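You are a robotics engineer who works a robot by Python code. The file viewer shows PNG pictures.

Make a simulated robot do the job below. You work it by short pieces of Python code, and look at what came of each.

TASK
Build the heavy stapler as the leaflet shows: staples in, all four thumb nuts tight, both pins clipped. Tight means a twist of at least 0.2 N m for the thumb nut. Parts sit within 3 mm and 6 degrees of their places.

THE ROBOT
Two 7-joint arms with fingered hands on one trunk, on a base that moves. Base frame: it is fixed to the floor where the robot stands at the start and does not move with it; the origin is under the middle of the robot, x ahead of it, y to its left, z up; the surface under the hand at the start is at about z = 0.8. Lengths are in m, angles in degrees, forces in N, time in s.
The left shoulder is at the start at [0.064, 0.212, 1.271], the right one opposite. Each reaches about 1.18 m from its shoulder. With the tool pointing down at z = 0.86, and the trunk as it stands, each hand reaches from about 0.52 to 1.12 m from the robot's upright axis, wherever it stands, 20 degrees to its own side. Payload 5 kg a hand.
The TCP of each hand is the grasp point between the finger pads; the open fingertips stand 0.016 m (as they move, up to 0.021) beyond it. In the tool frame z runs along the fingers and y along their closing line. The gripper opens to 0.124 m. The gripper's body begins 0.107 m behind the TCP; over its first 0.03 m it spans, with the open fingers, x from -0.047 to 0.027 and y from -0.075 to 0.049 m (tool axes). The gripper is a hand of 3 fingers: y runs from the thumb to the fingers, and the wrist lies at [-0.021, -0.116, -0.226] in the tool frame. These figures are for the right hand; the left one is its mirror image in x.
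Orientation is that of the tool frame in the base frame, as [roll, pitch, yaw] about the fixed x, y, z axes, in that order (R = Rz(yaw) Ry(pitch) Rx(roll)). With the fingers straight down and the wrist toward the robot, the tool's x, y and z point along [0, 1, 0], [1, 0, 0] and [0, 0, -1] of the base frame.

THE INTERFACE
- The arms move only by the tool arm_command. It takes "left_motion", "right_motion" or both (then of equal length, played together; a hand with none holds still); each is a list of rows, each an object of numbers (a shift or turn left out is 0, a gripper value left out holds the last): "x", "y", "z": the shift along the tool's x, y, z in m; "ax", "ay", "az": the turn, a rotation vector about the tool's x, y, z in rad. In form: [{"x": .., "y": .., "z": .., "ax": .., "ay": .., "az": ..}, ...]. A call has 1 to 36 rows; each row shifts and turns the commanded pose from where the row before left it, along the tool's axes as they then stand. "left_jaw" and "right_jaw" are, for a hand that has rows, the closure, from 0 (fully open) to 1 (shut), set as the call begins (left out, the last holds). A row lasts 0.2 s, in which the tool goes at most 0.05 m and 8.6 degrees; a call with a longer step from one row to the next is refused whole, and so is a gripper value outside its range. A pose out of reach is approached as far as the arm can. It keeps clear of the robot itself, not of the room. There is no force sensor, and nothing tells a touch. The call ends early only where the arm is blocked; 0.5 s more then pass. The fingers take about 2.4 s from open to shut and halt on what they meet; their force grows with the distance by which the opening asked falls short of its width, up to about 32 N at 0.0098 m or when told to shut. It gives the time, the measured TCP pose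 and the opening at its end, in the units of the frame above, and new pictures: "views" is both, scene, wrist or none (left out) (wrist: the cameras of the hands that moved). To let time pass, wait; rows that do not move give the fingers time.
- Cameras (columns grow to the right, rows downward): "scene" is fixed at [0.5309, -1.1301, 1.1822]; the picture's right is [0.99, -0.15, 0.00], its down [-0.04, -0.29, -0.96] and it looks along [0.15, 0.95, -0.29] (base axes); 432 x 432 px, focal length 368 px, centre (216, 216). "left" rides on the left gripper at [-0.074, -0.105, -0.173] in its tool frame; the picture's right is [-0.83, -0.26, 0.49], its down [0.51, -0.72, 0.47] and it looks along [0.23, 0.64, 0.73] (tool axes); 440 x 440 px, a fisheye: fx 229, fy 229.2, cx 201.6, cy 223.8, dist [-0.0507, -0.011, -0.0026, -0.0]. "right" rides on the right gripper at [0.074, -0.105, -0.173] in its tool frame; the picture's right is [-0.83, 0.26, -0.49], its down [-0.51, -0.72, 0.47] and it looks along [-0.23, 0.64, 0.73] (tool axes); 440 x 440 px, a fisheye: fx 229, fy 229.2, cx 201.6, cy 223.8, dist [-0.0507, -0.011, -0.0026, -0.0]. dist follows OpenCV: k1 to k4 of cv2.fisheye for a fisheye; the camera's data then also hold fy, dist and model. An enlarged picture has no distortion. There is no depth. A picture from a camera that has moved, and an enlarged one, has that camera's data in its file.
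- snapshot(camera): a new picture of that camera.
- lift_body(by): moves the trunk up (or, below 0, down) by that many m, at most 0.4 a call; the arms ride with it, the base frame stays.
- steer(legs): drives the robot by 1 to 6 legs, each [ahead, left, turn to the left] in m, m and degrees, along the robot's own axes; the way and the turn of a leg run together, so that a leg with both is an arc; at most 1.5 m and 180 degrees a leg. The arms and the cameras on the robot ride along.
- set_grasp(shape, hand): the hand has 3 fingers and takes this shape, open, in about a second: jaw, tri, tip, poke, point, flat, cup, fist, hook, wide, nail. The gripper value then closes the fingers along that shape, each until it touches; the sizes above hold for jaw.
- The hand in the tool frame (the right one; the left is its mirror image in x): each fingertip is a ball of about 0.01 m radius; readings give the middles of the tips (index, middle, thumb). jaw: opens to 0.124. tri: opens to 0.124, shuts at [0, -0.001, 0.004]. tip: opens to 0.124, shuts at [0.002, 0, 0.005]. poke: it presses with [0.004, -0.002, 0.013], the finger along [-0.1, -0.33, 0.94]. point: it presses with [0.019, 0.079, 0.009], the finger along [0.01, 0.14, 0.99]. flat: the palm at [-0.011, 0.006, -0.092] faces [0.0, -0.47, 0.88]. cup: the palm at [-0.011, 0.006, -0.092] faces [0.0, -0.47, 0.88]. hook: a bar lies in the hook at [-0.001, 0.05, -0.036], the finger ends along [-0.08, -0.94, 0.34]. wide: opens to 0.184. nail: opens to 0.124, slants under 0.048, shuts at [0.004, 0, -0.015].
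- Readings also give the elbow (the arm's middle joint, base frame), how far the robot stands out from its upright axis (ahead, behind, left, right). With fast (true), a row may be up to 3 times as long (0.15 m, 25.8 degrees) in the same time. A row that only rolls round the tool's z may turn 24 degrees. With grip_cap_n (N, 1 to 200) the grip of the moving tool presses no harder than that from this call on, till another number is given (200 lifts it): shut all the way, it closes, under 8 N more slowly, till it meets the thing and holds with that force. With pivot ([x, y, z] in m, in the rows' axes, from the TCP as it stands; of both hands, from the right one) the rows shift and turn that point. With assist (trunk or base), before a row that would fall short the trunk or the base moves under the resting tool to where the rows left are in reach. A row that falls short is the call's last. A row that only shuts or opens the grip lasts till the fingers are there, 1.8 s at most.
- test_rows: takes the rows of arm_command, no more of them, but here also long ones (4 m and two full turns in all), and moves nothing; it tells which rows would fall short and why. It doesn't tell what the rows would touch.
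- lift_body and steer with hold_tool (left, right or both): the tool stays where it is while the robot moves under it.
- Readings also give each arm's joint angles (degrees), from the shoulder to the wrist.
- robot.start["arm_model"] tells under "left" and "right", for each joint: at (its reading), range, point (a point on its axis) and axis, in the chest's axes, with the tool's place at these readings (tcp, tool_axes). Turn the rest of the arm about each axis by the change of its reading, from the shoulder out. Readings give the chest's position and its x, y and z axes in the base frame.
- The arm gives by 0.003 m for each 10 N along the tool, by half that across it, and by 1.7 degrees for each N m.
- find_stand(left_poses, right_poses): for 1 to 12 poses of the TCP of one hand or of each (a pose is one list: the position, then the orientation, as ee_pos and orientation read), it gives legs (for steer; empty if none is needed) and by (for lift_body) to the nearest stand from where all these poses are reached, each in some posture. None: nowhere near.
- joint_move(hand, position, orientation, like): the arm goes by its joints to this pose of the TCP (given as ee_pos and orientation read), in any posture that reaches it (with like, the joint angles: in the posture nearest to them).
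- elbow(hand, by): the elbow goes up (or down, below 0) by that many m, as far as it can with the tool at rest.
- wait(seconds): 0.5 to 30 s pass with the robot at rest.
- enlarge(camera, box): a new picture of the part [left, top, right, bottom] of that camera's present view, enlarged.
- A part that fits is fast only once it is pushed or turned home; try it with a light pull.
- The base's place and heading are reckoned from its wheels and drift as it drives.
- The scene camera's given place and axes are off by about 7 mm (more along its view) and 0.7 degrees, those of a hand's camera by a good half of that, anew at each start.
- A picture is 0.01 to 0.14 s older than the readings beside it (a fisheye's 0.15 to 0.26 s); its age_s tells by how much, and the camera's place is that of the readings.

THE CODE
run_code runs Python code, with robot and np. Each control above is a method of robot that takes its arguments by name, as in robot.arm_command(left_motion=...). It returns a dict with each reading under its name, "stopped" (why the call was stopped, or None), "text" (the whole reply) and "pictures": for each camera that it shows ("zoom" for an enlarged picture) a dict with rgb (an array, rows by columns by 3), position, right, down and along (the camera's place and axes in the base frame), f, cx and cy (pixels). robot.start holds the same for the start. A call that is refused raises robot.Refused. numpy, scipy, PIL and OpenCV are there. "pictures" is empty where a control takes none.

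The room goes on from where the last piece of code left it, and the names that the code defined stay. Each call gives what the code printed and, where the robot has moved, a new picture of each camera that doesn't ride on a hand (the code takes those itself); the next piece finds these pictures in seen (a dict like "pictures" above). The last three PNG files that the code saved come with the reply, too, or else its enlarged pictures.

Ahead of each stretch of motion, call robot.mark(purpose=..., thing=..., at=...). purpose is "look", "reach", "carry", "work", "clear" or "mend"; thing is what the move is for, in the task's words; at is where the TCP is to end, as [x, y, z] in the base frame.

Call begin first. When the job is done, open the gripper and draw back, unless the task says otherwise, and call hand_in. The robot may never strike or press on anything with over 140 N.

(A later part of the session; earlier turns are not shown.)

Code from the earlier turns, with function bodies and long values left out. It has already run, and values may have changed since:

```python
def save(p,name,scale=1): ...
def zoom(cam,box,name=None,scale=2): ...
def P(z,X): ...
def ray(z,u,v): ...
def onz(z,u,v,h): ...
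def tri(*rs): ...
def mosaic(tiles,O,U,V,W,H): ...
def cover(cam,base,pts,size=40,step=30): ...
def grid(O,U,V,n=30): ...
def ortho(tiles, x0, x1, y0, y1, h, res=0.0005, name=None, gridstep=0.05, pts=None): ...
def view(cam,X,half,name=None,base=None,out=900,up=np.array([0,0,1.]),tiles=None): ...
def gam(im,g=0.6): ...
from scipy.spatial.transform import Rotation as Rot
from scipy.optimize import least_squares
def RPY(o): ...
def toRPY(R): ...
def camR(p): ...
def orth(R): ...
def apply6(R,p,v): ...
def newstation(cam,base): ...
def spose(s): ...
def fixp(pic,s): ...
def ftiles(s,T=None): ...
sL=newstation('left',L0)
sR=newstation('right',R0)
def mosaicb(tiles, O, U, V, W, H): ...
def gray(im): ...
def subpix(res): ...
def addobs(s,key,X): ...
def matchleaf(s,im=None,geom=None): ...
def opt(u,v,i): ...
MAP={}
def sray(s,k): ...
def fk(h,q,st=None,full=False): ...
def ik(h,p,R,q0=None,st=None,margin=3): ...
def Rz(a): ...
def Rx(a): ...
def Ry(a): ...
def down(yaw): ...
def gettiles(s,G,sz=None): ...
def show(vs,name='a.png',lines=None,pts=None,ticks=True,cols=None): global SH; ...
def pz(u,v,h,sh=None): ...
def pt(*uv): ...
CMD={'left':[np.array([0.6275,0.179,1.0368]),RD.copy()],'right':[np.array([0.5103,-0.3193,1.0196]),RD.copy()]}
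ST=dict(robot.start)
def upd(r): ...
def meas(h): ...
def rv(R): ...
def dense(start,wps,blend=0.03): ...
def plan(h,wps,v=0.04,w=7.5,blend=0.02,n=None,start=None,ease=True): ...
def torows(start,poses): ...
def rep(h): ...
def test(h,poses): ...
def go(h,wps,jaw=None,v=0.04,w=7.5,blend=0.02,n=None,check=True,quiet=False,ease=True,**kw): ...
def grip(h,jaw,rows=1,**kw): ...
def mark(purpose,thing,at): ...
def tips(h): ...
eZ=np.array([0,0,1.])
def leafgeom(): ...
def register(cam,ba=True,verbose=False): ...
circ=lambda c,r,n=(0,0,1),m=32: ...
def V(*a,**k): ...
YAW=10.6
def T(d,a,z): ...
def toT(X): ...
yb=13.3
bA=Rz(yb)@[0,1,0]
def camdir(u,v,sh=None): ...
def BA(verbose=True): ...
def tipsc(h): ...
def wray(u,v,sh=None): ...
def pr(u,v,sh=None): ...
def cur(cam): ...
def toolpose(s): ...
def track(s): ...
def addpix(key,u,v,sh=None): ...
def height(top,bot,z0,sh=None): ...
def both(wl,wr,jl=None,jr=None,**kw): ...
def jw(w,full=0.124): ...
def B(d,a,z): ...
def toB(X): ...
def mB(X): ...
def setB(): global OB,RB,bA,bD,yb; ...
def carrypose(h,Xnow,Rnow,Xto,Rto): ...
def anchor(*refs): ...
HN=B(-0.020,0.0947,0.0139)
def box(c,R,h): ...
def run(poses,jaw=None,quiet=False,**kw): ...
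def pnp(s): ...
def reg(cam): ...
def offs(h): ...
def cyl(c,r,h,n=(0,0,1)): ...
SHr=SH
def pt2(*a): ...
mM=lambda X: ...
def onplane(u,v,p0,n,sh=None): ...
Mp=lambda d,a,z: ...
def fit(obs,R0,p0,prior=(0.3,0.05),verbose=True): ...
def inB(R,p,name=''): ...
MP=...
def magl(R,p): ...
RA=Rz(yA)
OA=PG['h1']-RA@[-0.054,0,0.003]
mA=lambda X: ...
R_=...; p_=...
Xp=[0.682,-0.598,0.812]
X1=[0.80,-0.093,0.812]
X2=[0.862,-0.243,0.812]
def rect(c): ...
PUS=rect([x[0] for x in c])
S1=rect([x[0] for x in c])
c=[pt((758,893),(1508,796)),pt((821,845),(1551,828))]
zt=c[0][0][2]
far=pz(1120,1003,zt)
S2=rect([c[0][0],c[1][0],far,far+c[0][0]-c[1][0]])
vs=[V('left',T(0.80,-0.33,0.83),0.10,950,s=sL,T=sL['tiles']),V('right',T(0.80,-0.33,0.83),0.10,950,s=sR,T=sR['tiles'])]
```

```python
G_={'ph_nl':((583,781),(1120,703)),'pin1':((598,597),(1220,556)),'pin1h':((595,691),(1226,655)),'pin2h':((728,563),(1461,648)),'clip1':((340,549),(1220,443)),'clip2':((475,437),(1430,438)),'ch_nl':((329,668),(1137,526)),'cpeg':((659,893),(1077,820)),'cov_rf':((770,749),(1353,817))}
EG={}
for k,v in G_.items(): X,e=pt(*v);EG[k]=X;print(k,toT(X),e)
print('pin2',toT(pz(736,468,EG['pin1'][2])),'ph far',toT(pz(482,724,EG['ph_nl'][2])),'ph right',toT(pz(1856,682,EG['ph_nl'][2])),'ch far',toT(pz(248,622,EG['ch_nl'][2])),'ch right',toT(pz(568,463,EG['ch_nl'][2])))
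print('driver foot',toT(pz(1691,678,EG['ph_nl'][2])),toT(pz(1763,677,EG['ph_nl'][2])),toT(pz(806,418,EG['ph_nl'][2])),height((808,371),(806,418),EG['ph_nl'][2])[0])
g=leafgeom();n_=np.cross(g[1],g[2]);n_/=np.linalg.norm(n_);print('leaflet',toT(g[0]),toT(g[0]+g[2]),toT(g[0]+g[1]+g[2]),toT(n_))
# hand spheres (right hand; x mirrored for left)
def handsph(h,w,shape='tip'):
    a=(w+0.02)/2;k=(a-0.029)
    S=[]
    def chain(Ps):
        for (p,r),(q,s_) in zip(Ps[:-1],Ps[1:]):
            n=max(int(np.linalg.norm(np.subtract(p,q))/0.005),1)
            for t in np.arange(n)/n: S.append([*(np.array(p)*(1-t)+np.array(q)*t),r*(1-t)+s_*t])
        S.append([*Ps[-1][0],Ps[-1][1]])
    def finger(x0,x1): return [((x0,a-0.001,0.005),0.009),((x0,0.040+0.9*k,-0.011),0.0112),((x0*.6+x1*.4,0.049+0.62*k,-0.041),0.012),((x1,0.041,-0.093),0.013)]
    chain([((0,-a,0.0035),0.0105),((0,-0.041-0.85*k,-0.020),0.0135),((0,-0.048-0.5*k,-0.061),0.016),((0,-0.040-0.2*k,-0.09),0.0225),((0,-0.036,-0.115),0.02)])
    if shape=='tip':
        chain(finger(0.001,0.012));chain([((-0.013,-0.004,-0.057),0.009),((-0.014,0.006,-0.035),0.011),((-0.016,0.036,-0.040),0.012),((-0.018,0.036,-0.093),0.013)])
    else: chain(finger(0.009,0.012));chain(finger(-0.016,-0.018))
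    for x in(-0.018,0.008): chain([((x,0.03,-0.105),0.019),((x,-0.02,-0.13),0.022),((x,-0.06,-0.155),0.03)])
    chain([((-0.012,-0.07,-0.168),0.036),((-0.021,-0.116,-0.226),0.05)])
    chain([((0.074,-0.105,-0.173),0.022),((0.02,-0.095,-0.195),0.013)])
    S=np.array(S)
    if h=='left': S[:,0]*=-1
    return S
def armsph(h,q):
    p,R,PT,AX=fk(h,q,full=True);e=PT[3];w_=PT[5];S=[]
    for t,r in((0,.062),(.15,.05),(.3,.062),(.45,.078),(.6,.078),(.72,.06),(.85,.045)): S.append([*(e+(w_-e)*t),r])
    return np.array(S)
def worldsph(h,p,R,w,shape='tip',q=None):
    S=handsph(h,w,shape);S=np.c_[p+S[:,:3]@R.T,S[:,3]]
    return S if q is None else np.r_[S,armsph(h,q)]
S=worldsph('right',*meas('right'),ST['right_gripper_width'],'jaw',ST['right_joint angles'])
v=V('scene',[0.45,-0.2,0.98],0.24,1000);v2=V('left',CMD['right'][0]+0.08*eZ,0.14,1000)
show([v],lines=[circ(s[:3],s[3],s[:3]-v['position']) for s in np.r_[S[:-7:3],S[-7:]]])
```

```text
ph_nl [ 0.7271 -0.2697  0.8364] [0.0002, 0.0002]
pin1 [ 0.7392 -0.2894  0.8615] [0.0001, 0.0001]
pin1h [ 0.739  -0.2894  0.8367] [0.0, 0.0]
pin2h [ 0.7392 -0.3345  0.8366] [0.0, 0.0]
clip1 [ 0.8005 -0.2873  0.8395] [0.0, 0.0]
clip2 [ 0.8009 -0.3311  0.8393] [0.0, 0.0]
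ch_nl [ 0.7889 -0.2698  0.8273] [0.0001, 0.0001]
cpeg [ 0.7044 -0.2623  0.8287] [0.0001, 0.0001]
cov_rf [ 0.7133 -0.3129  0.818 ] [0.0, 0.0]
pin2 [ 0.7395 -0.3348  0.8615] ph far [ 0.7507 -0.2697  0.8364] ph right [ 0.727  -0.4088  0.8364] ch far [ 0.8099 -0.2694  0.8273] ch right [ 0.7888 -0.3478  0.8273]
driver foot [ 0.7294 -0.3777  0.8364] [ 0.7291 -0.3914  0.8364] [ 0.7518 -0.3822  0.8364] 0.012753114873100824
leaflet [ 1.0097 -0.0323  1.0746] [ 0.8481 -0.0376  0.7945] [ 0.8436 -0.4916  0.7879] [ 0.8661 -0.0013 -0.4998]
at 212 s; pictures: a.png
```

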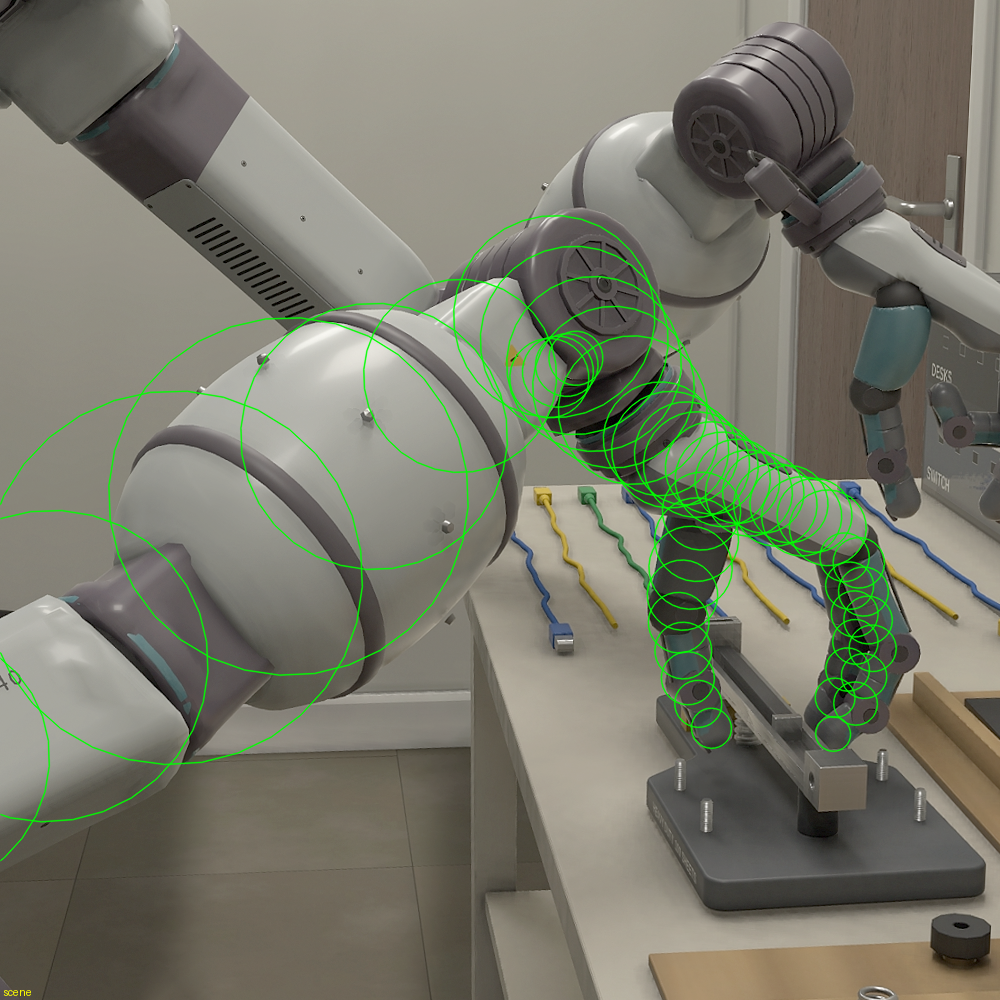

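```python
def armsph(h,q):
    p,R,PT,AX=fk(h,q,full=True);e=PT[3];w_=PT[5]
    return np.array([[*(e+(w_-e)*t),r] for t,r in((0,.062),(.2,.05),(.38,.05),(.54,.076),(.66,.076),(.78,.055),(.88,.045))])
RT=Rz(YAW)
def sbox(O,R,lo,hi):
    lo=np.array(lo,float);hi=np.array(hi,float);c=(lo+hi)/2;hh=(hi-lo)/2
    def f(X):
        q=np.abs((X-O)@R-c)-hh;return np.linalg.norm(np.maximum(q,0),axis=1)+np.minimum(q.max(1),0)
    return f
def scyl(c,r,h,n=(0,0,1.)):
    c=np.array(c,float);n=np.array(n,float)
    def f(X):
        z=(X-c)@n;rr=np.linalg.norm(X-c-np.outer(z,n),axis=1);q=np.c_[rr-r,np.abs(z-h/2)-h/2];return np.linalg.norm(np.maximum(q,0),axis=1)+np.minimum(q.max(1),0)
    return f
def spoly(O,R,poly,d0,d1):
    poly=np.array(poly,float)/1000
    def f(X):
        L=(X-O)@R;p=L[:,1:];dm=np.full(len(X),1e9);ins=np.zeros(len(X),bool)
        for a,b in zip(poly,np.roll(poly,-1,0)):
            e=b-a;t=np.clip((p-a)@e/(e@e),0,1);dm=np.minimum(dm,np.linalg.norm(p-a-np.outer(t,e),axis=1))
            ins^=((a[1]>p[:,1])!=(b[1]>p[:,1]))&(p[:,0]<a[0]+(p[:,1]-a[1])*e[0]/(e[1] if abs(e[1])>1e-12 else 1e-12))
        q=np.c_[np.where(ins,-dm,dm),np.abs(L[:,0]-(d0+d1)/2)-abs(d1-d0)/2];return np.linalg.norm(np.maximum(q,0),axis=1)+np.minimum(q.max(1),0)
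    return f
def union(*fs): return lambda X:np.min([f(X) for f in fs],0)
PLY=[(-110,0),(15,0),(46,55),(157,66),(157,89),(13,89),(-110,45)]
def splate(O,R,sg): return union(spoly(O,R,PLY,sg*0.0124,sg*0.0154),sbox(O,R,(min(sg*.066,sg*.0124),-0.110,0),(max(sg*.066,sg*.0124),0.015,0.003)))
Z3=np.zeros(3);Tb=lambda d0,d1,a0,a1,z1,z0=0.79:sbox(Z3,RT,(d0,a0,z0),(d1,a1,z1))
# plate B from its flange holes
b1,b2=MAP[('M','b1')],MAP[('M','b2')];dv=b1-b2;yB=np.degrees(np.arctan2(dv[1],dv[0]))-90;RPB=Rz(yB);OPB=b1-RPB@[0.054,0,0.003];print(yB,OPB)
lo_=g[0]+g[2];ea=g[1]/np.linalg.norm(g[1]);eu=-g[2]-ea*(-g[2]@ea);eu/=np.linalg.norm(eu)
ENV={'table':Tb(0.43,1.2,-1.2,0.7,0.802,0.77),'boardL':Tb(0.648,0.835,-0.42,-0.07,0.8062),'boardR':Tb(0.455,0.85,-0.74,-0.42,0.8072),
'leaflet':sbox(lo_,np.c_[ea,eu,np.cross(ea,eu)],(0.01,0.005,-0.003),(0.45,0.32,0.003)),
'pinholder':Tb(0.727,0.751,-0.409,-0.2697,0.8365),'pin1':scyl(T(0.7392,-0.2894,0.83),0.008,0.0315),'pin2':scyl(T(0.7392,-0.3346,0.83),0.008,0.0315),
'driver':Tb(0.729,0.752,-0.392,-0.377,0.853),'clipholder':Tb(0.789,0.81,-0.348,-0.2695,0.8273),'clip1':Tb(0.795,0.806,-0.297,-0.277,0.8395),'clip2':Tb(0.795,0.806,-0.341,-0.321,0.8395),
'fence':Tb(0.668,0.679,-0.305,-0.085,0.8265),'cover':Tb(0.688,0.716,-0.313,-0.113,0.818),
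'plateA':splate(OA,RA,-1),'plateB':splate(OPB,RPB,1),
'nut1':scyl([0.6605,-0.3165,0.807],0.0128,0.0155),'nut2':scyl([0.7624,-0.5104,0.807],0.0128,0.0155),'nut3':scyl([0.8303,-0.5417,0.807],0.0128,0.0155),
'spring1':scyl([0.6161,-0.4025,0.807],0.008,0.024),
'base':union(sbox(OB,RB,(-.067,-.117,-.016),(.067,.03,0)),sbox(OB,RB,(-.033,0,-.016),(.033,.157,0)),sbox(OB,RB,(-.03,.088,0),(.03,.102,.014)),*[scyl(B(d,a,0),.003,.016) for d in(-.054,.054) for a in (0,-.058)]),
'mag':union(sbox(OB,RB,(-.0114,-.103,.024),(.0114,.1373,.034)),sbox(OB,RB,(-.0114,.1234,.024),(.0114,.1373,.052)),sbox(OB,RB,(-.0114,-.103,.024),(.0114,-.079,.0456)),sbox(OB,RB,(-.0073,-.0125,.024),(.0073,-.007,.040)))}
def clear(h,p,R,w,shape='tip',q=None,skip=(),top=4,S=None):
    S=worldsph(h,np.asarray(p),R,w,shape,q) if S is None else S
    r=sorted((round(float((f(S[:,:3])-S[:,3]).min()*1000),1),k) for k,f in ENV.items() if k not in skip)
    return r[:top]
def gp_(c,z,R,x=0): return np.r_[c[:2],z]-R@[x,0,0.0045]
for nm,(c,az) in (('S1',S1),('S2',S2),('PUS',PUS)):
    for h in('left','right'):
        for yw in(az+90,az-90):
            for sh in('tip','jaw'):
                R=down(yw);p=gp_(c,c[2]-0.0025,R);q,e,a=ik(h,p,R)
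                print(nm,h,round(yw),sh,'ik %.0f'%e,clear(h,p,R,0.022,sh,q,skip=('boardL','boardR','table'),top=3))
```

```text
-169.02960754655527 [ 0.9246 -0.4038  0.8073]
S1 left 64 tip ik 0 [(-1.3, 'pinholder'), (3.4, 'pin1'), (19.9, 'cover')]
S1 left 64 jaw ik 0 [(-1.3, 'pinholder'), (3.4, 'pin1'), (19.9, 'cover')]
S1 left -116 tip ik 0 [(-0.2, 'pinholder'), (3.2, 'pin1'), (18.6, 'cover')]
S1 left -116 jaw ik 0 [(-7.6, 'pinholder'), (-4.4, 'pin1'), (13.2, 'cover')]
S1 right 64 tip ik 0 [(-1.3, 'pinholder'), (3.4, 'pin1'), (19.9, 'cover')]
S1 right 64 jaw ik 0 [(-1.3, 'pinholder'), (3.4, 'pin1'), (19.9, 'cover')]
S1 right -116 tip ik 27 [(-2.2, 'pinholder'), (-0.9, 'pin1'), (19.9, 'cover')]
S1 right -116 jaw ik 27 [(-6.2, 'pinholder'), (-3.2, 'pin1'), (8.6, 'cover')]
S2 left 94 tip ik 27 [(-4.8, 'clipholder'), (-3.6, 'clip2'), (12.3, 'driver')]
S2 left 94 jaw ik 27 [(-4.2, 'clipholder'), (-2.8, 'clip2'), (13.9, 'pinholder')]
S2 left -86 tip ik 0 [(-3.5, 'clip2'), (-3.3, 'clipholder'), (21.7, 'pinholder')]
S2 left -86 jaw ik 0 [(-3.5, 'clip2'), (-3.3, 'clipholder'), (14.3, 'pinholder')]
S2 right 94 tip ik 0 [(-4.9, 'clipholder'), (-2.5, 'clip2'), (21.4, 'pinholder')]
S2 right 94 jaw ik 0 [(-3.6, 'clipholder'), (-1.7, 'clip2'), (20.8, 'pinholder')]
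S2 right -86 tip ik 0 [(-3.5, 'clip2'), (-3.3, 'clipholder'), (10.1, 'driver')]
S2 right -86 jaw ik 0 [(-3.5, 'clip2'), (-3.3, 'clipholder'), (7.5, 'pinholder')]
PUS left 141 tip ik 124 [(93.3, 'nut2'), (116.3, 'nut3'), (137.9, 'plateA')]
PUS left 141 jaw ik 124 [(88.0, 'nut2'), (116.3, 'nut3'), (130.0, 'plateA')]
PUS left -39 tip ik 53 [(84.0, 'nut2'), (107.1, 'nut3'), (114.6, 'mag')]
PUS left -39 jaw ik 53 [(79.1, 'nut2'), (102.6, 'nut3'), (114.6, 'mag')]
PUS right 141 tip ik 0 [(84.6, 'nut2'), (116.3, 'nut3'), (130.0, 'plateA')]
PUS right 141 jaw ik 0 [(81.2, 'nut2'), (116.3, 'nut3'), (123.0, 'plateA')]
PUS right -39 tip ik 0 [(93.9, 'nut2'), (114.7, 'nut3'), (137.6, 'plateA')]
PUS right -39 jaw ik 0 [(86.0, 'nut2'), (109.0, 'nut3'), (136.0, 'plateA')]
at 212 s; pictures: none, as the robot has not moved
```

```python
def search(c,az,h,yw,w=0.021,sh='tip',shifts=(-14,-10,-6,0,6,10,14),leans=(-30,-15,0,15,30),tilts=(-8,0,8),n=4):
    out=[]
    for s_ in shifts:
        for ln in leans:
            for tl in tilts:
                R=down(yw)@Rx(tl)@Ry(ln);cc=c+Rz(az)@[s_/1000,0,0];p=gp_(cc,c[2]-0.002,R)
                cl=clear(h,p,R,w,sh,skip=('boardL','boardR','table'),top=2);out.append((min(cl[0][0],5)-abs(s_)*.08-abs(ln)*.03-abs(tl)*.2,s_,ln,tl,cl))
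    for o in sorted(out,key=lambda o:-o[0])[:n]: print(h,round(yw),o[1:])
search(*S1,'left',64);search(*S1,'left',-116);search(*S2,'left',-86);search(*S2,'right',94)
```

```text
left 64 (-6, -15, 0, [(5.4, 'pinholder'), (13.6, 'cover')])
left 64 (-14, 0, 0, [(6.7, 'pinholder'), (10.4, 'cover')])
left 64 (-10, -15, 0, [(7.7, 'pinholder'), (11.2, 'cover')])
left 64 (0, -30, 0, [(4.6, 'pinholder'), (13.5, 'cover')])
left -116 (-10, 0, 0, [(5.5, 'pin1'), (6.0, 'pinholder')])
left -116 (0, 30, 0, [(5.5, 'pinholder'), (12.6, 'cover')])
left -116 (-6, 15, 0, [(6.6, 'pinholder'), (10.1, 'pin1')])
left -116 (-14, 0, 0, [(7.4, 'pin1'), (8.4, 'pinholder')])
left -86 (-14, 0, 8, [(4.9, 'clipholder'), (8.5, 'clip2')])
left -86 (-14, 15, 0, [(2.8, 'pinholder'), (4.8, 'clipholder')])
left -86 (-10, 15, 8, [(3.9, 'clipholder'), (7.0, 'pinholder')])
left -86 (-14, 0, 0, [(1.8, 'clipholder'), (5.3, 'clip2')])
right 94 (-14, 0, -8, [(5.0, 'clipholder'), (7.9, 'pinholder')])
right 94 (-14, 0, 0, [(2.2, 'clipholder'), (7.5, 'pinholder')])
right 94 (-10, -15, -8, [(3.9, 'clipholder'), (6.0, 'pinholder')])
right 94 (-10, -15, 0, [(1.9, 'clipholder'), (5.3, 'pin2')])
at 212 s; pictures: none, as the robot has not moved
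```

```python
_plan=plan
def plan(*a,hold=1,**k):
    ps=_plan(*a,**k);return ps+[ps[-1]]*hold
PARK_R=(np.array([0.56,-0.36,1.0]),down(yb))
c,az=S1;Rs=down(az+90)@Rx(-3);cc=c+Rz(az)@[-0.011,0,0];gs=gp_(cc,0.8065+0.0098,Rs,-0.001);print(gs,clear('left',gs,Rs,0.023))
mark('reach','staples',gs)
both([(gs+0.07*eZ+[-0.01,0.02,0],Rs),(gs+0.022*eZ,None,0.02)],[(CMD['right'][0]+0.04*eZ,None,0.02),(CMD['right'][0]+[-0.01,-0.08,0.12],None),PARK_R],jl=jw(0.023))
reg('left');reg('right');print(ST['left_fingertips'])
vs=[V('left',cc+0.008*eZ,0.04,640),V('right',cc+0.008*eZ,0.04,640),V('right',B(0,0.06,0.035),0.08,640)];show(vs)
```

```text
[ 0.7803 -0.0831  0.8208] [(-0.5, 'boardL'), (2.7, 'pinholder'), (3.7, 'table'), (9.0, 'cover')]
left t=215.3 cmd [ 0.7803 -0.0831  0.8428] meas-cmd mm [-0.4 -1.1  2.5] deg [-0.27  0.13  0.19] w 0.0198 q [98.8, 4.1, -93.7, 73.0, 47.4, -108.8, 131.6]
right t=215.3 cmd [ 0.56 -0.36  1.  ] meas-cmd mm [-1.5  1.7 -0.3] deg [ 0.02 -0.1  -0.07] w 0.0429 q [28.1, 61.1, 4.7, 132.9, 57.6, -81.5, 23.8]
left leaf pts 81 true-cmd mm [-0.5 -0.   1.8] deg [-0.08  0.04  0.14]
right leaf pts 42 true-cmd mm [-1.1 -0.1 -0.4] deg [-0.   -0.13 -0.11]
[[-0.0024, 0.0208, 0.0061], [0.0136, -0.004, -0.0569], [-0.0001, -0.0223, 0.0039]]
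at 215 s; pictures: scene, a.png
```

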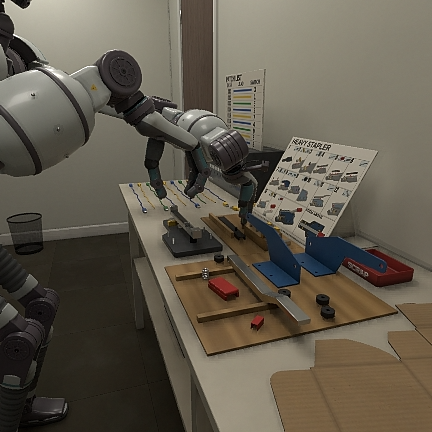

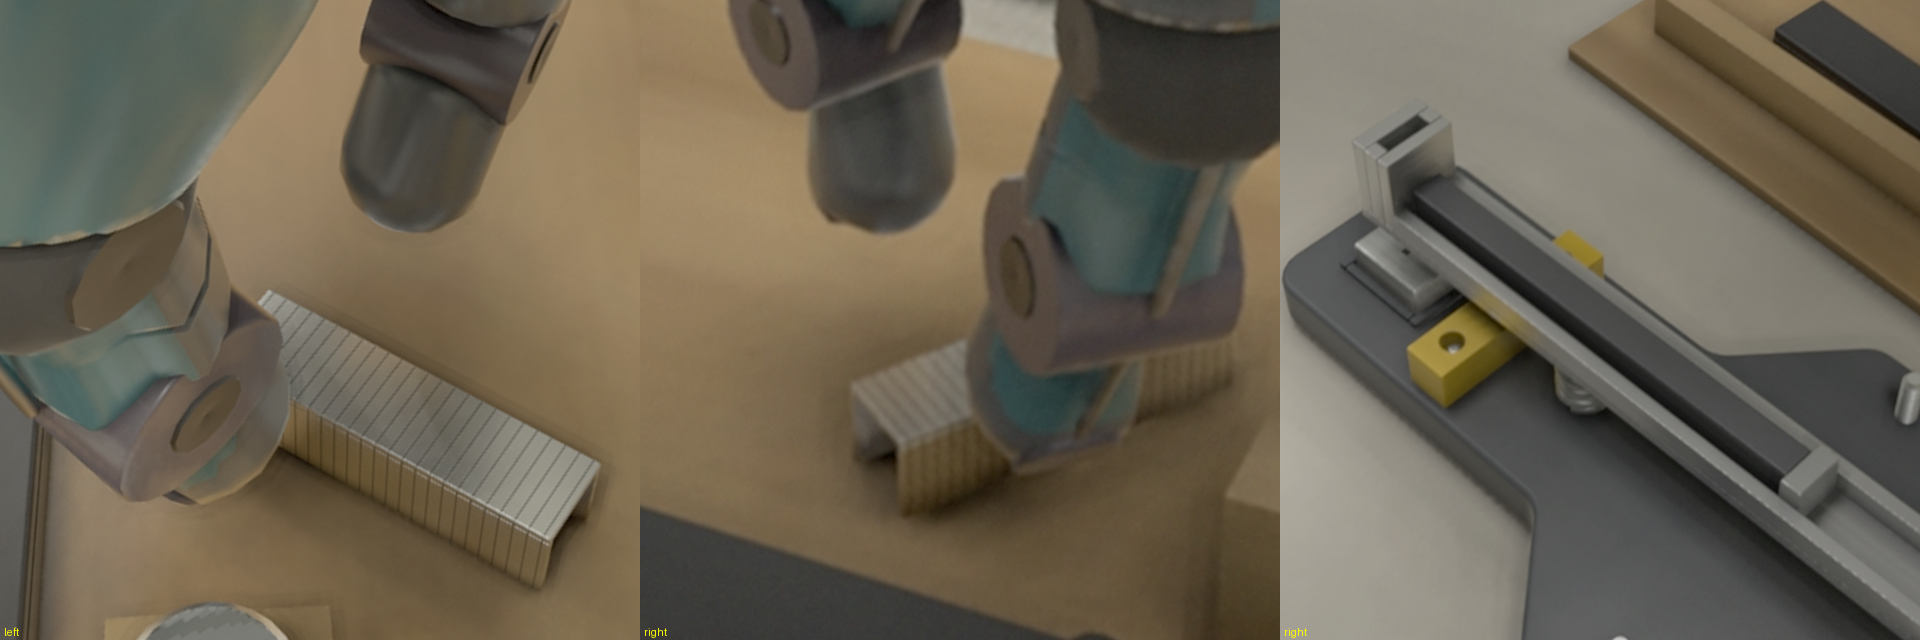

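```python
print(pt((268,291),(850,383)),pt((410,165),(882,162)),tipsc('left')[0])
zt=0.8187;c=[pz(600,463,zt),pz(549,541,zt),pz(268,291,zt)];print(c)
e=c[0]-c[2];az=np.degrees(np.arctan2(e[1],e[0]));ctr=(c[1]+c[2])/2;print(ctr,az,np.linalg.norm(e))
R_,p_=fit([(MP[k],uv) for k,uv in (('n_ff',(1421,100)),('n_rf',(1452,121)),('n_rn',(1385,167)),('n_fn',(1353,143)),('st_rf',(1838,459)),('st_rn',(1799,495)))],RB,B(0,-0.103,0.024),prior=(0.005,0.001));inB(R_,p_)
of=offs('left');cc=ctr+Rz(az)@[-0.0115,0,0];Rs=down(az+90)@Rx(-3);gs=gp_(cc,0.8065+0.0095,Rs,-0.0012)-of;print(gs,of,clear('left',gs+of,Rs,0.021))
go('left',[(gs+0.012*eZ,Rs),(gs,None,0.005)],v=0.008,blend=0.002)
grip('left',1,grip_cap_n=8.5);print(ST['left_fingertips'])
mark('carry','staples',B(0,0.11,0.045))
go('left',[(gs+0.035*eZ,None)],v=0.012)
X=ctr+0.03*eZ;vs=[V('left',X,0.04,640),V('right',X,0.04,640)];show(vs)
```

```text
(array([ 0.7729, -0.0722,  0.8197]), [0.0, 0.0]) (array([ 0.7905, -0.0658,  0.8405]), [0.0003, 0.0003]) [ 0.7918 -0.0652  0.8378]
[array([ 0.8178, -0.0932,  0.8187]), array([ 0.812 , -0.1051,  0.8187]), array([ 0.7727, -0.0715,  0.8187])]
[ 0.7924 -0.0883  0.8187] -25.72147193600756 0.04996665927919025
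res mm [0.8 0.8 0.6 0.5 0.3 0.4]
 in B: pos [  -0.5 -101.9   24.7] rot deg (about d,a,z) [-0.26 -0.03  0.12]
[ 0.7813 -0.0826  0.8185] [-0.0004 -0.0004  0.002 ] [(-0.8, 'boardL'), (3.0, 'pinholder'), (3.4, 'table'), (9.4, 'pin1')]
left t=217.1 cmd [ 0.7813 -0.0826  0.8185] meas-cmd mm [-1.3 -0.6  3.8] deg [-0.58 -0.05  0.12] w 0.0236 q [97.9, 3.6, -94.7, 71.3, 47.3, -106.9, 132.3]
left t=218.7 cmd [ 0.7813 -0.0826  0.8185] meas-cmd mm [-0.8 -2.2  5.9] deg [-0.76  0.03  0.02] w 0.0042 q [98.0, 3.6, -94.6, 71.4, 47.3, -106.9, 132.3]
[[-0.0044, 0.0094, 0.0055], [0.0127, -0.0052, -0.0638], [0.0007, -0.0189, 0.0039]]
left t=220.1 cmd [ 0.7813 -0.0826  0.8535] meas-cmd mm [-0.3 -1.5  0.5] deg [-0.13 -0.05 -0.08] w 0.0042 q [100.0, 4.2, -93.9, 73.3, 48.7, -109.3, 132.1]
at 220 s; pictures: scene, a.png
```

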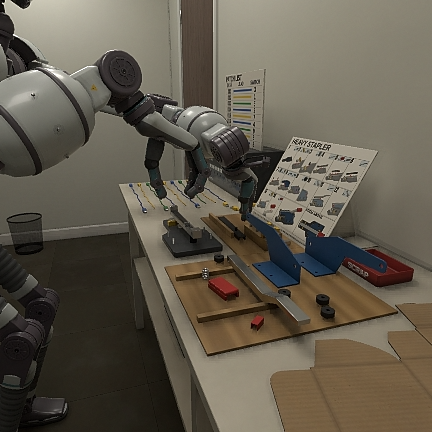

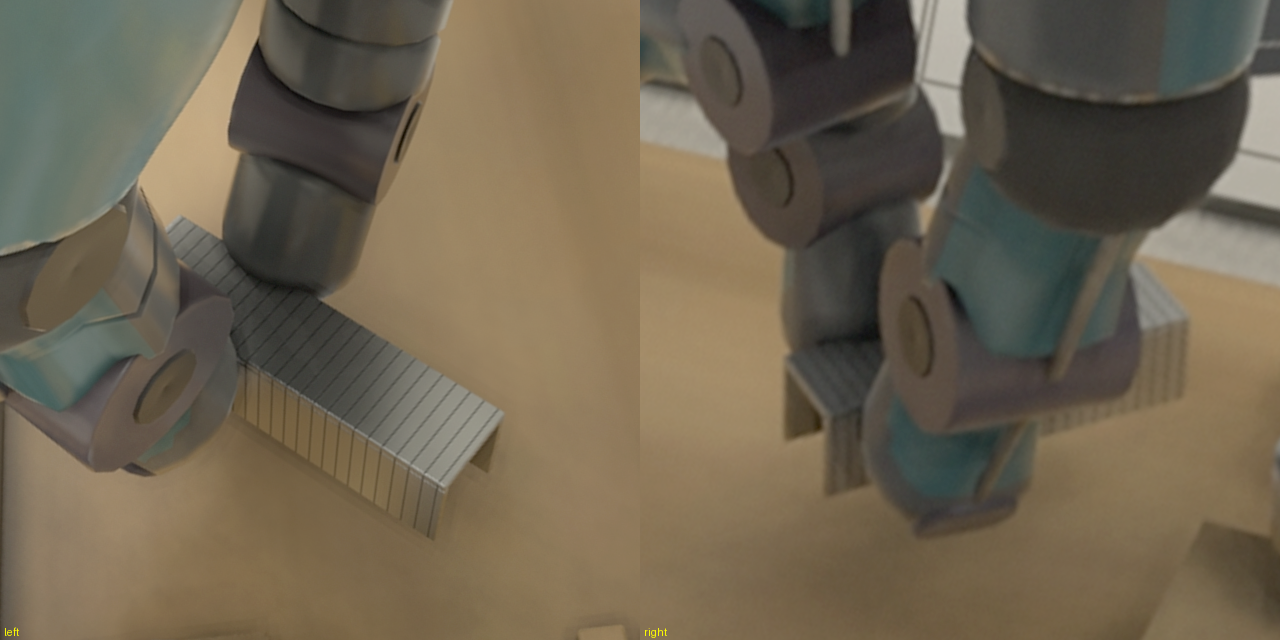

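```python
def upts(L,w=6.5,h=12): return dict(nl=(-L/2,w,0),nr=(-L/2,-w,0),fl=(L/2,w,0),fr=(L/2,-w,0),nl0=(-L/2,w,-h),nr0=(-L/2,-w,-h),fl0=(L/2,w,-h),fr0=(L/2,-w,-h))
SP=upts(50)
R_,p_=fit([(SP[k],uv) for k,uv in (('nl',(181,217)),('fl',(504,412)),('fr',(444,488)),('fr0',(434,539)),('nl',(787,357)),('nr',(829,421)),('fr',(1188,320)),('nr0',(829,493)),('fr0',(1186,397)),('nl0',(785,440)))],Rz(az),ctr+0.035*eZ)
print(p_,np.degrees(rv(Rz(az).T@R_)),(p_-CMD['left'][0])@CMD['left'][1])
RSt=RB@Rz(-90)
pp,RR=carrypose('left',p_,R_,B(0,0.0965,0.053),RSt);print(clear('left',pp,RR,0.008),clear('left',pp-0.010*eZ,RR,0.008))
go('left',[(CMD['left'][0]+[-0.04,0.01,0.03],None),(pp+0.015*eZ,RR),(pp,None,0.008)],blend=0.01)
X=B(0,0.10,0.043);vs=[V('left',X,0.04,640),V('right',X,0.04,640),V('scene',X,0.03,640)];show(vs)
```

```text
res mm [0.9 0.7 0.5 0.5 0.6 0.5 0.5 0.4 0.6 0.5]
[ 0.7908 -0.0933  0.8491] [-1.3601  2.3747 -6.2522] [-0.0132 -0.0058  0.0041]
[(4.2, 'mag'), (28.5, 'base'), (58.2, 'table'), (93.2, 'boardL')] [(-2.1, 'mag'), (18.7, 'base'), (48.2, 'table'), (86.6, 'boardL')]
left t=222.5 cmd [ 0.5711 -0.0309  0.8752] meas-cmd mm [ 0.3  0.1 -0.7] deg [ 0.09  0.17 -0.  ] w 0.0035 q [112.2, 22.3, -113.8, 125.1, 39.8, -95.2, 129.9]
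at 223 s; pictures: scene, a.png
```

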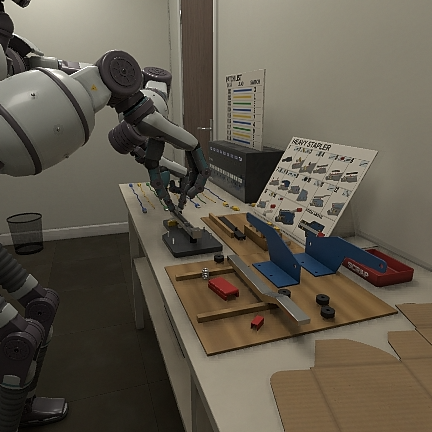

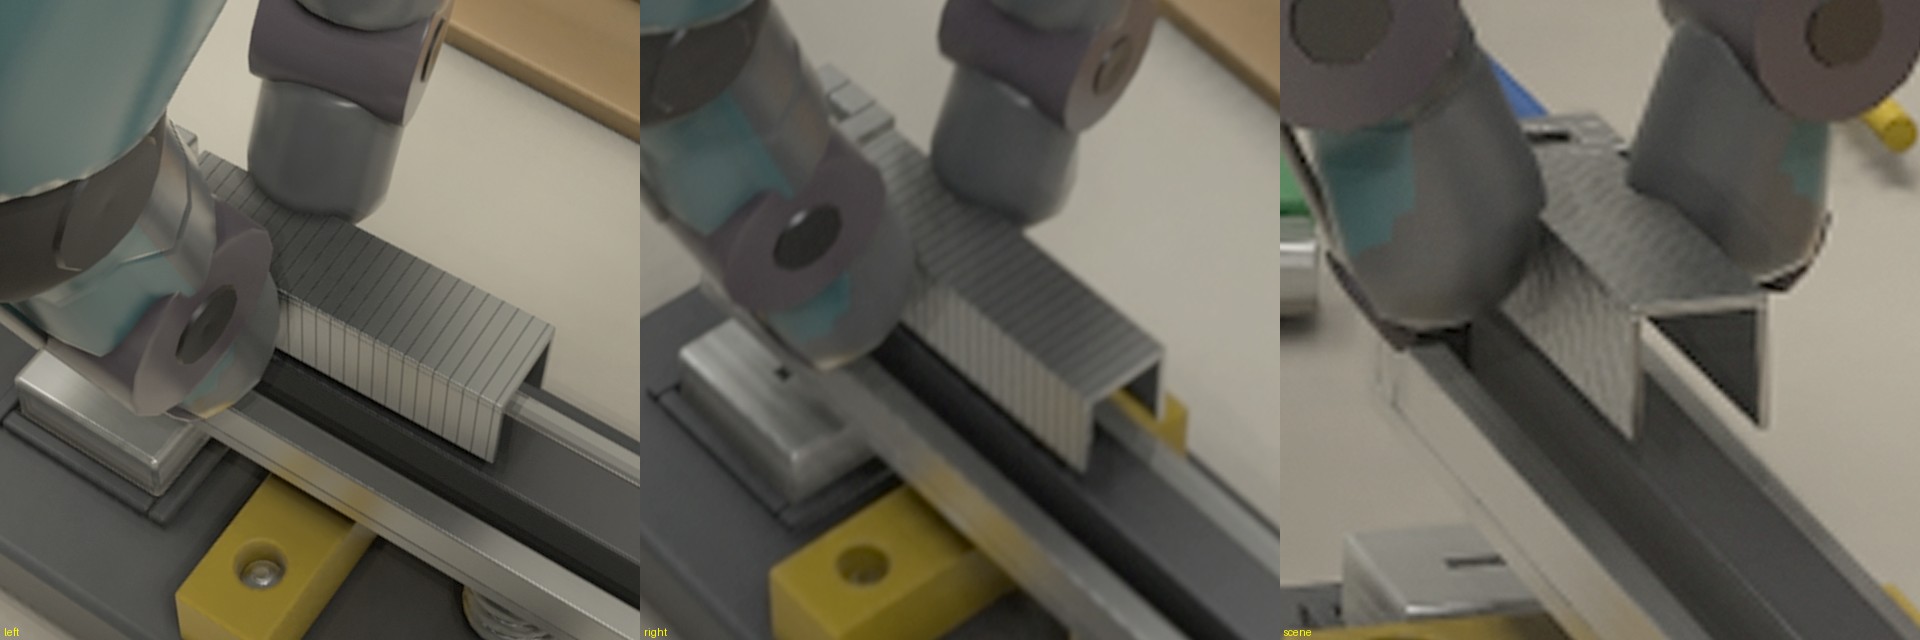

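```python
def fit(obs,R0,p0,prior=(0.3,0.05),verbose=True,lines=()):
    rs=[pr(*o[1]) if len(o)==2 else pr(*o[1],o[2]) for o in obs];Xl=np.array([o[0] for o in obs],float)/1000
    O=np.array([r[0] for r in rs]);D=np.array([r[1] for r in rs]);c=Xl.mean(0)
    Ls=[(np.array(a)/1000,np.array(b)/1000,*pr(*uv)) for a,b,uv in lines]
    def pose(x):
        R=R0@Rot.from_rotvec(x[:3]).as_matrix();return R,p0+R0@c+x[3:]-R@c
    def f(x):
        R,p=pose(x);ln=[]
        for a,b,o,d in Ls:
            n=np.cross(R@(b-a),d);ln.append((R@a+p-o)@n/np.linalg.norm(n)/0.0003)
        return np.r_[np.cross(Xl@R.T+p-O,D).ravel()/0.0003,ln,x[:3]/np.array(prior[0]),x[3:]/np.array(prior[1])]
    r=least_squares(f,np.zeros(6),loss='soft_l1',f_scale=2,x_scale=1e-2);R,p=pose(r.x);e=f(r.x)[:-6]
    if verbose: print('res mm',(np.linalg.norm(e[:3*len(obs)].reshape(-1,3),axis=1)*0.3).round(1),(e[3*len(obs):]*.3).round(1))
    return R,p
anchor((HN,(259,564),(862,564)))
R_,p_=fit([(SP[k],uv) for k,uv in (('nl',(205,151)),('fl',(555,328)),('fr',(501,405)),('fr0',(493,463)),('fl',(1163,352)),('fr',(1088,403)),('fr0',(1086,472)),('fl0',(1163,420)),('fr',(1636,308)),('fl',(1767,295)),('fr0',(1635,442)),('fl0',(1768,428)))],RSt,B(0,0.0965,0.053),
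 lines=[(SP['nr0'],SP['fr0'],(280,348)),(SP['nr0'],SP['fr0'],(905,320)),(SP['nr0'],SP['fr0'],(1505,308)),(SP['nl'],SP['fl'],(1025,229))])
inB(R_@Rz(90),p_)
def ubox(R,p,L,w=0.013,h=0.012): return box(p-R[:,2]*h/2,R,np.array([L/2,w/2,h/2]))
rail=[(np.array([B(d,-0.007,z),B(d,0.1234,z)]),(255,0,255)) for d,z in((-.00465,.0382),(.00465,.0382),(-.0114,.034),(-.0074,.034),(.0114,.034))]
vs2=[V(v['cam'],X,0.04 if v['cam']!='scene' else .03,640,s=v['s'],T=v['T']) for v in vs];show(vs2,lines=ubox(R_,p_,0.05)+rail)
```

```text
left shift [ 0.8 -1.  -0.2]
right shift [ 0.1 -0.9 -0.6]
res mm [0.3 0.2 0.4 0.4 0.5 0.5 0.4 0.2 0.4 0.8 1.  0.9] [ 0.1 -0.1  0.6 -1. ]
 in B: pos [ 2.3 96.5 52.5] rot deg (about d,a,z) [-0.55  0.38  0.92]
at 223 s; pictures: a.png
```

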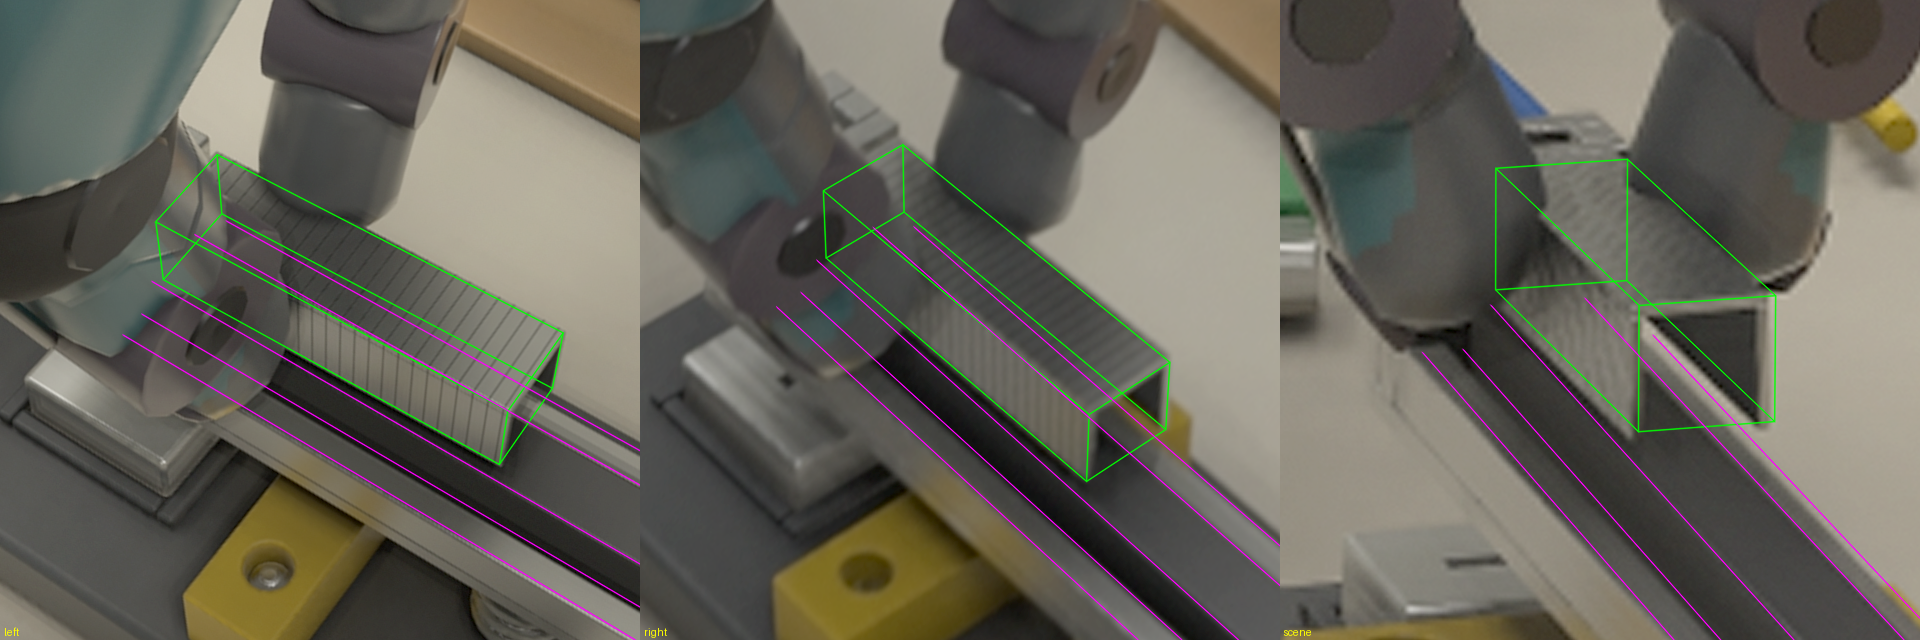

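```python
pp,RR=carrypose('left',p_,R_,B(-0.0001,0.0965,0.0445),RSt)
mark('carry','staples',pp)
go('left',[(pp+0.0075*eZ,RR,0.003),(pp,None,0.003),(pp+0.0015*bA,None,0.002)],blend=0)
X=B(0,0.10,0.04);va=[V('left',X,0.04,600),V('right',X,0.04,600),V('scene',X,0.03,600)];show(va)
```

```text
left t=224.0 cmd [ 0.5687 -0.03    0.8673] meas-cmd mm [-1.1 -0.5  1.8] deg [ 0.04 -0.02  0.25] w 0.0024 q [111.5, 22.0, -114.6, 125.3, 38.3, -95.5, 130.0]
at 224 s; pictures: scene, a.png
```

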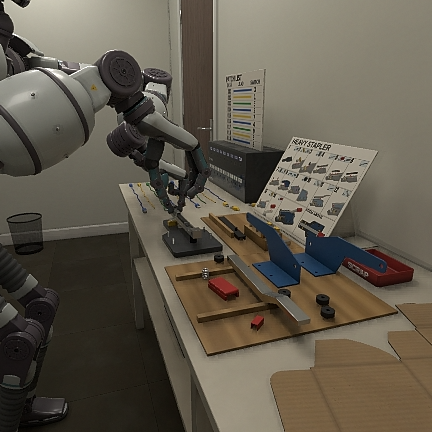

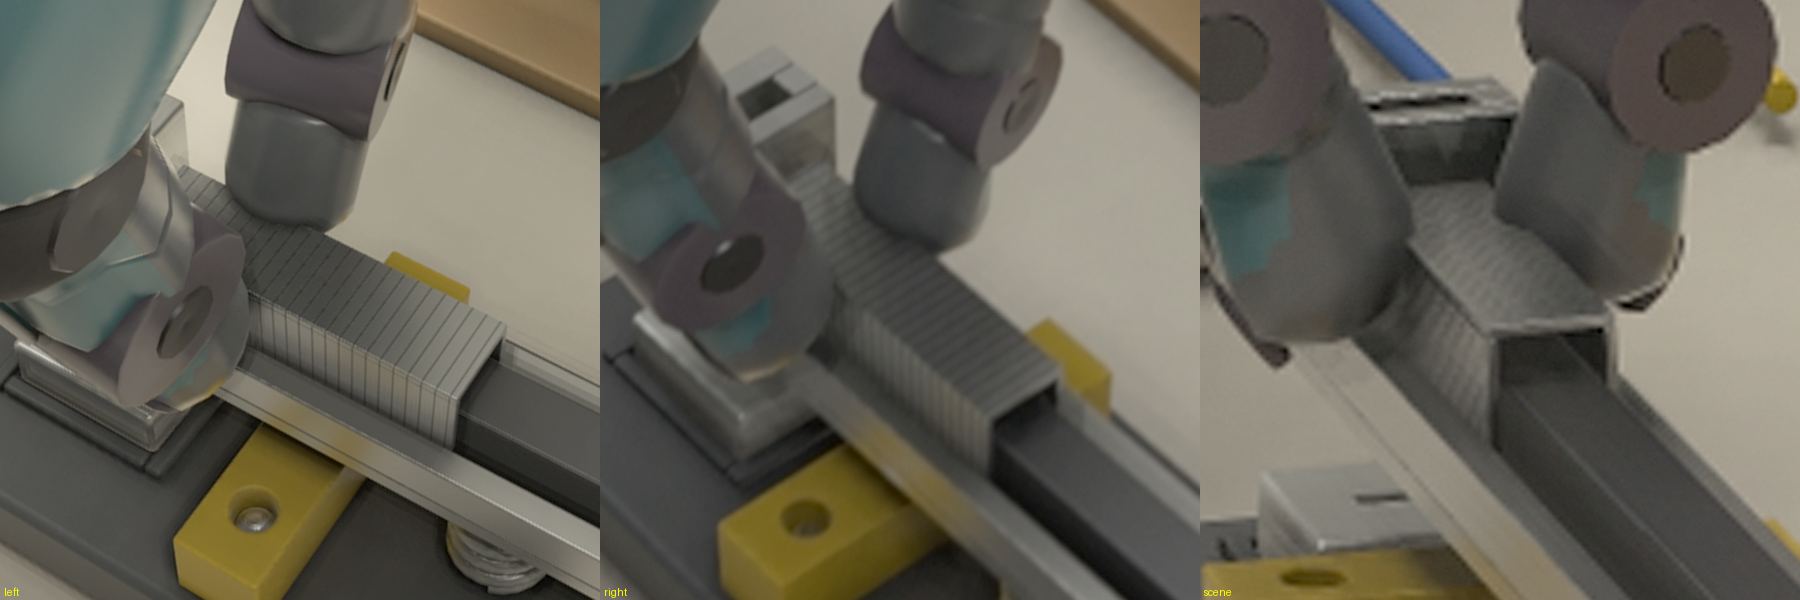

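```python
grip('left',jw(0.026),quiet=True,grip_cap_n=12)
c,az=S2;Rs=down(az+90)@Rx(-6);cc=c+Rz(az)@[-0.013,0,0];gs=gp_(cc,0.8070+0.0113,Rs,0.001);print(gs,clear('right',gs,Rs,0.021))
PARK_L=(np.array([0.66,0.14,0.94]),down(-15))
mark('reach','staples',gs)
both([(CMD['left'][0]+0.035*eZ,None,0.02),PARK_L],[(gs+0.13*eZ+[-0.01,-0.01,0],Rs),(gs+0.05*eZ,None,0.025),(gs+0.032*eZ,None,0.015)],jr=None)
print(ST['right_shape'])
reg('left');reg('right')
vs=[V('right',cc+0.008*eZ,0.045,640),V('left',cc+0.015*eZ,0.05,640),V('left',B(0,0.09,0.035),0.05,640)];show(vs)
```

```text
[ 0.8336 -0.2341  0.8228] [(0.5, 'boardL'), (3.2, 'clipholder'), (4.7, 'table'), (8.4, 'clip2')]
left t=229.6 cmd [0.66 0.14 0.94] meas-cmd mm [-0.3  0.4  0.6] deg [0.22 0.05 0.3 ] w 0.0273 q [129.1, 50.7, -121.9, 123.5, 47.5, -52.4, 76.2]
right t=229.6 cmd [ 0.8336 -0.2341  0.8548] meas-cmd mm [ 0.4 -0.4 -1.5] deg [ 0.1   0.01 -0.23] w 0.0429 q [76.4, 27.5, -31.9, 57.8, 84.7, -92.9, -80.7]
jaw
left leaf pts 113 true-cmd mm [-0.6 -1.5  0.8] deg [0.17 0.01 0.18]
right leaf pts 0 true-cmd mm [-1.1 -0.4 -0.9] deg [ 0.14 -0.01 -0.05]
at 230 s; pictures: scene, a.png
```

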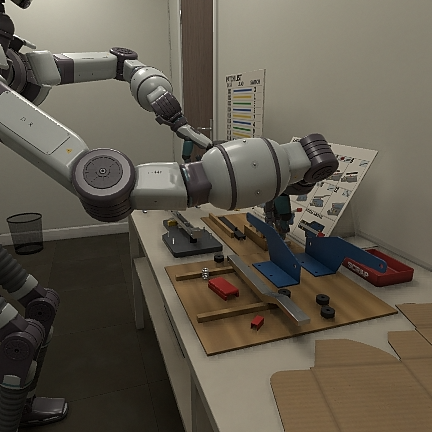

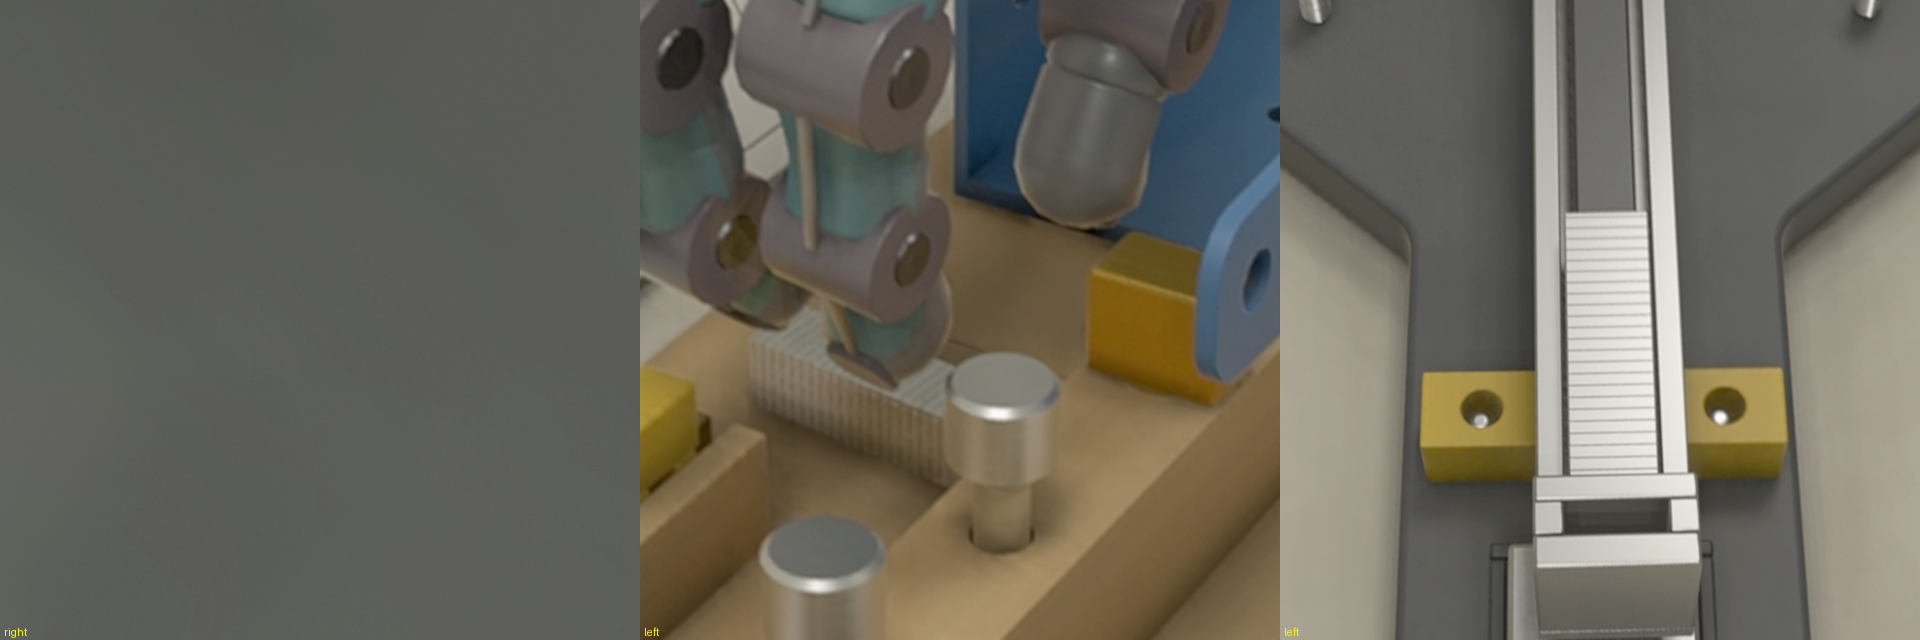

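```python
anchor((HN,(1725,406)),(B(0.02,0.0947,0.0139),(1481,409)))
print(mB(pz(1566,213,OB[2]+0.0392)),mB(pz(1648,212,OB[2]+0.0392)),mB(pz(1535,479,OB[2]+0.052)),mB(pz(1696,475,OB[2]+0.052)))
save(cur('right')['base'],'b.png',1.5)
for dz in(0,0.015,0.03): print(dz,clear('right',CMD['right'][0]+dz*eZ,CMD['right'][1],0.124,'jaw'),clear('right',CMD['right'][0]+dz*eZ,CMD['right'][1],0.08,'jaw'))
```

```text
left shift [ 0.4  0.1 -0.3]
[ 5.6 73.  39.2] [-7.4 72.9 39.2] [ 10.  125.3  52. ] [-12.4 125.   52. ]
0 [(9.8, 'clip2'), (16.0, 'clip1'), (20.9, 'clipholder'), (23.1, 'pinholder')] [(6.4, 'clip2'), (16.6, 'pin2'), (18.6, 'clipholder'), (19.7, 'pinholder')]
0.015 [(24.3, 'clip2'), (27.3, 'pin1'), (27.5, 'pin2'), (28.2, 'clip1')] [(18.2, 'pin2'), (21.4, 'clip2'), (28.8, 'pinholder'), (33.6, 'clipholder')]
0.03 [(34.2, 'pin1'), (34.3, 'pin2'), (39.1, 'clip2'), (41.1, 'plateA')] [(25.9, 'pin2'), (36.4, 'clip2'), (39.6, 'pinholder'), (39.7, 'driver')]
at 230 s; pictures: b.png
```

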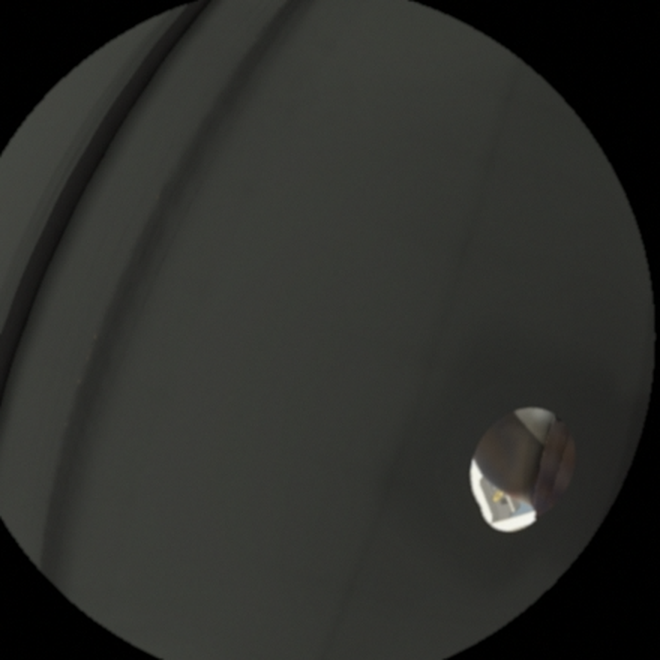

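```python
upd(robot.set_grasp(shape='tip',hand='right'))
go('right',[(gs+0.027*eZ,None)],jaw=jw(0.022),n=10)
print(ST['right_fingertips'],tipsc('right'))
reg('left')
vs=[V('left',cc+0.012*eZ,0.04,700),V('scene',cc+0.02*eZ,0.04,700)]
show(vs,lines=[circ(t,0.009,t-vs[0]['position']) for t in tipsc('right')[[0,2]]]+ubox(Rz(S2[1]),S2[0],0.05))
```

```text
right t=235.3 cmd [ 0.8336 -0.2341  0.8498] meas-cmd mm [-1.  -0.8 -1.6] deg [ 0.1   0.01 -0.23] w 0.0217 q [76.2, 27.4, -31.9, 57.5, 84.6, -92.6, -81.1]
[[0.0018, 0.0211, 0.0052], [-0.0128, -0.0038, -0.0568], [-0.0005, -0.0213, 0.003]] [[ 0.8303 -0.2128  0.8468]
 [ 0.847  -0.2429  0.9059]
 [ 0.8356 -0.2549  0.8446]]
left leaf pts 114 true-cmd mm [-0.5 -1.3  0.6] deg [0.15 0.02 0.18]
at 235 s; pictures: scene, a.png
```

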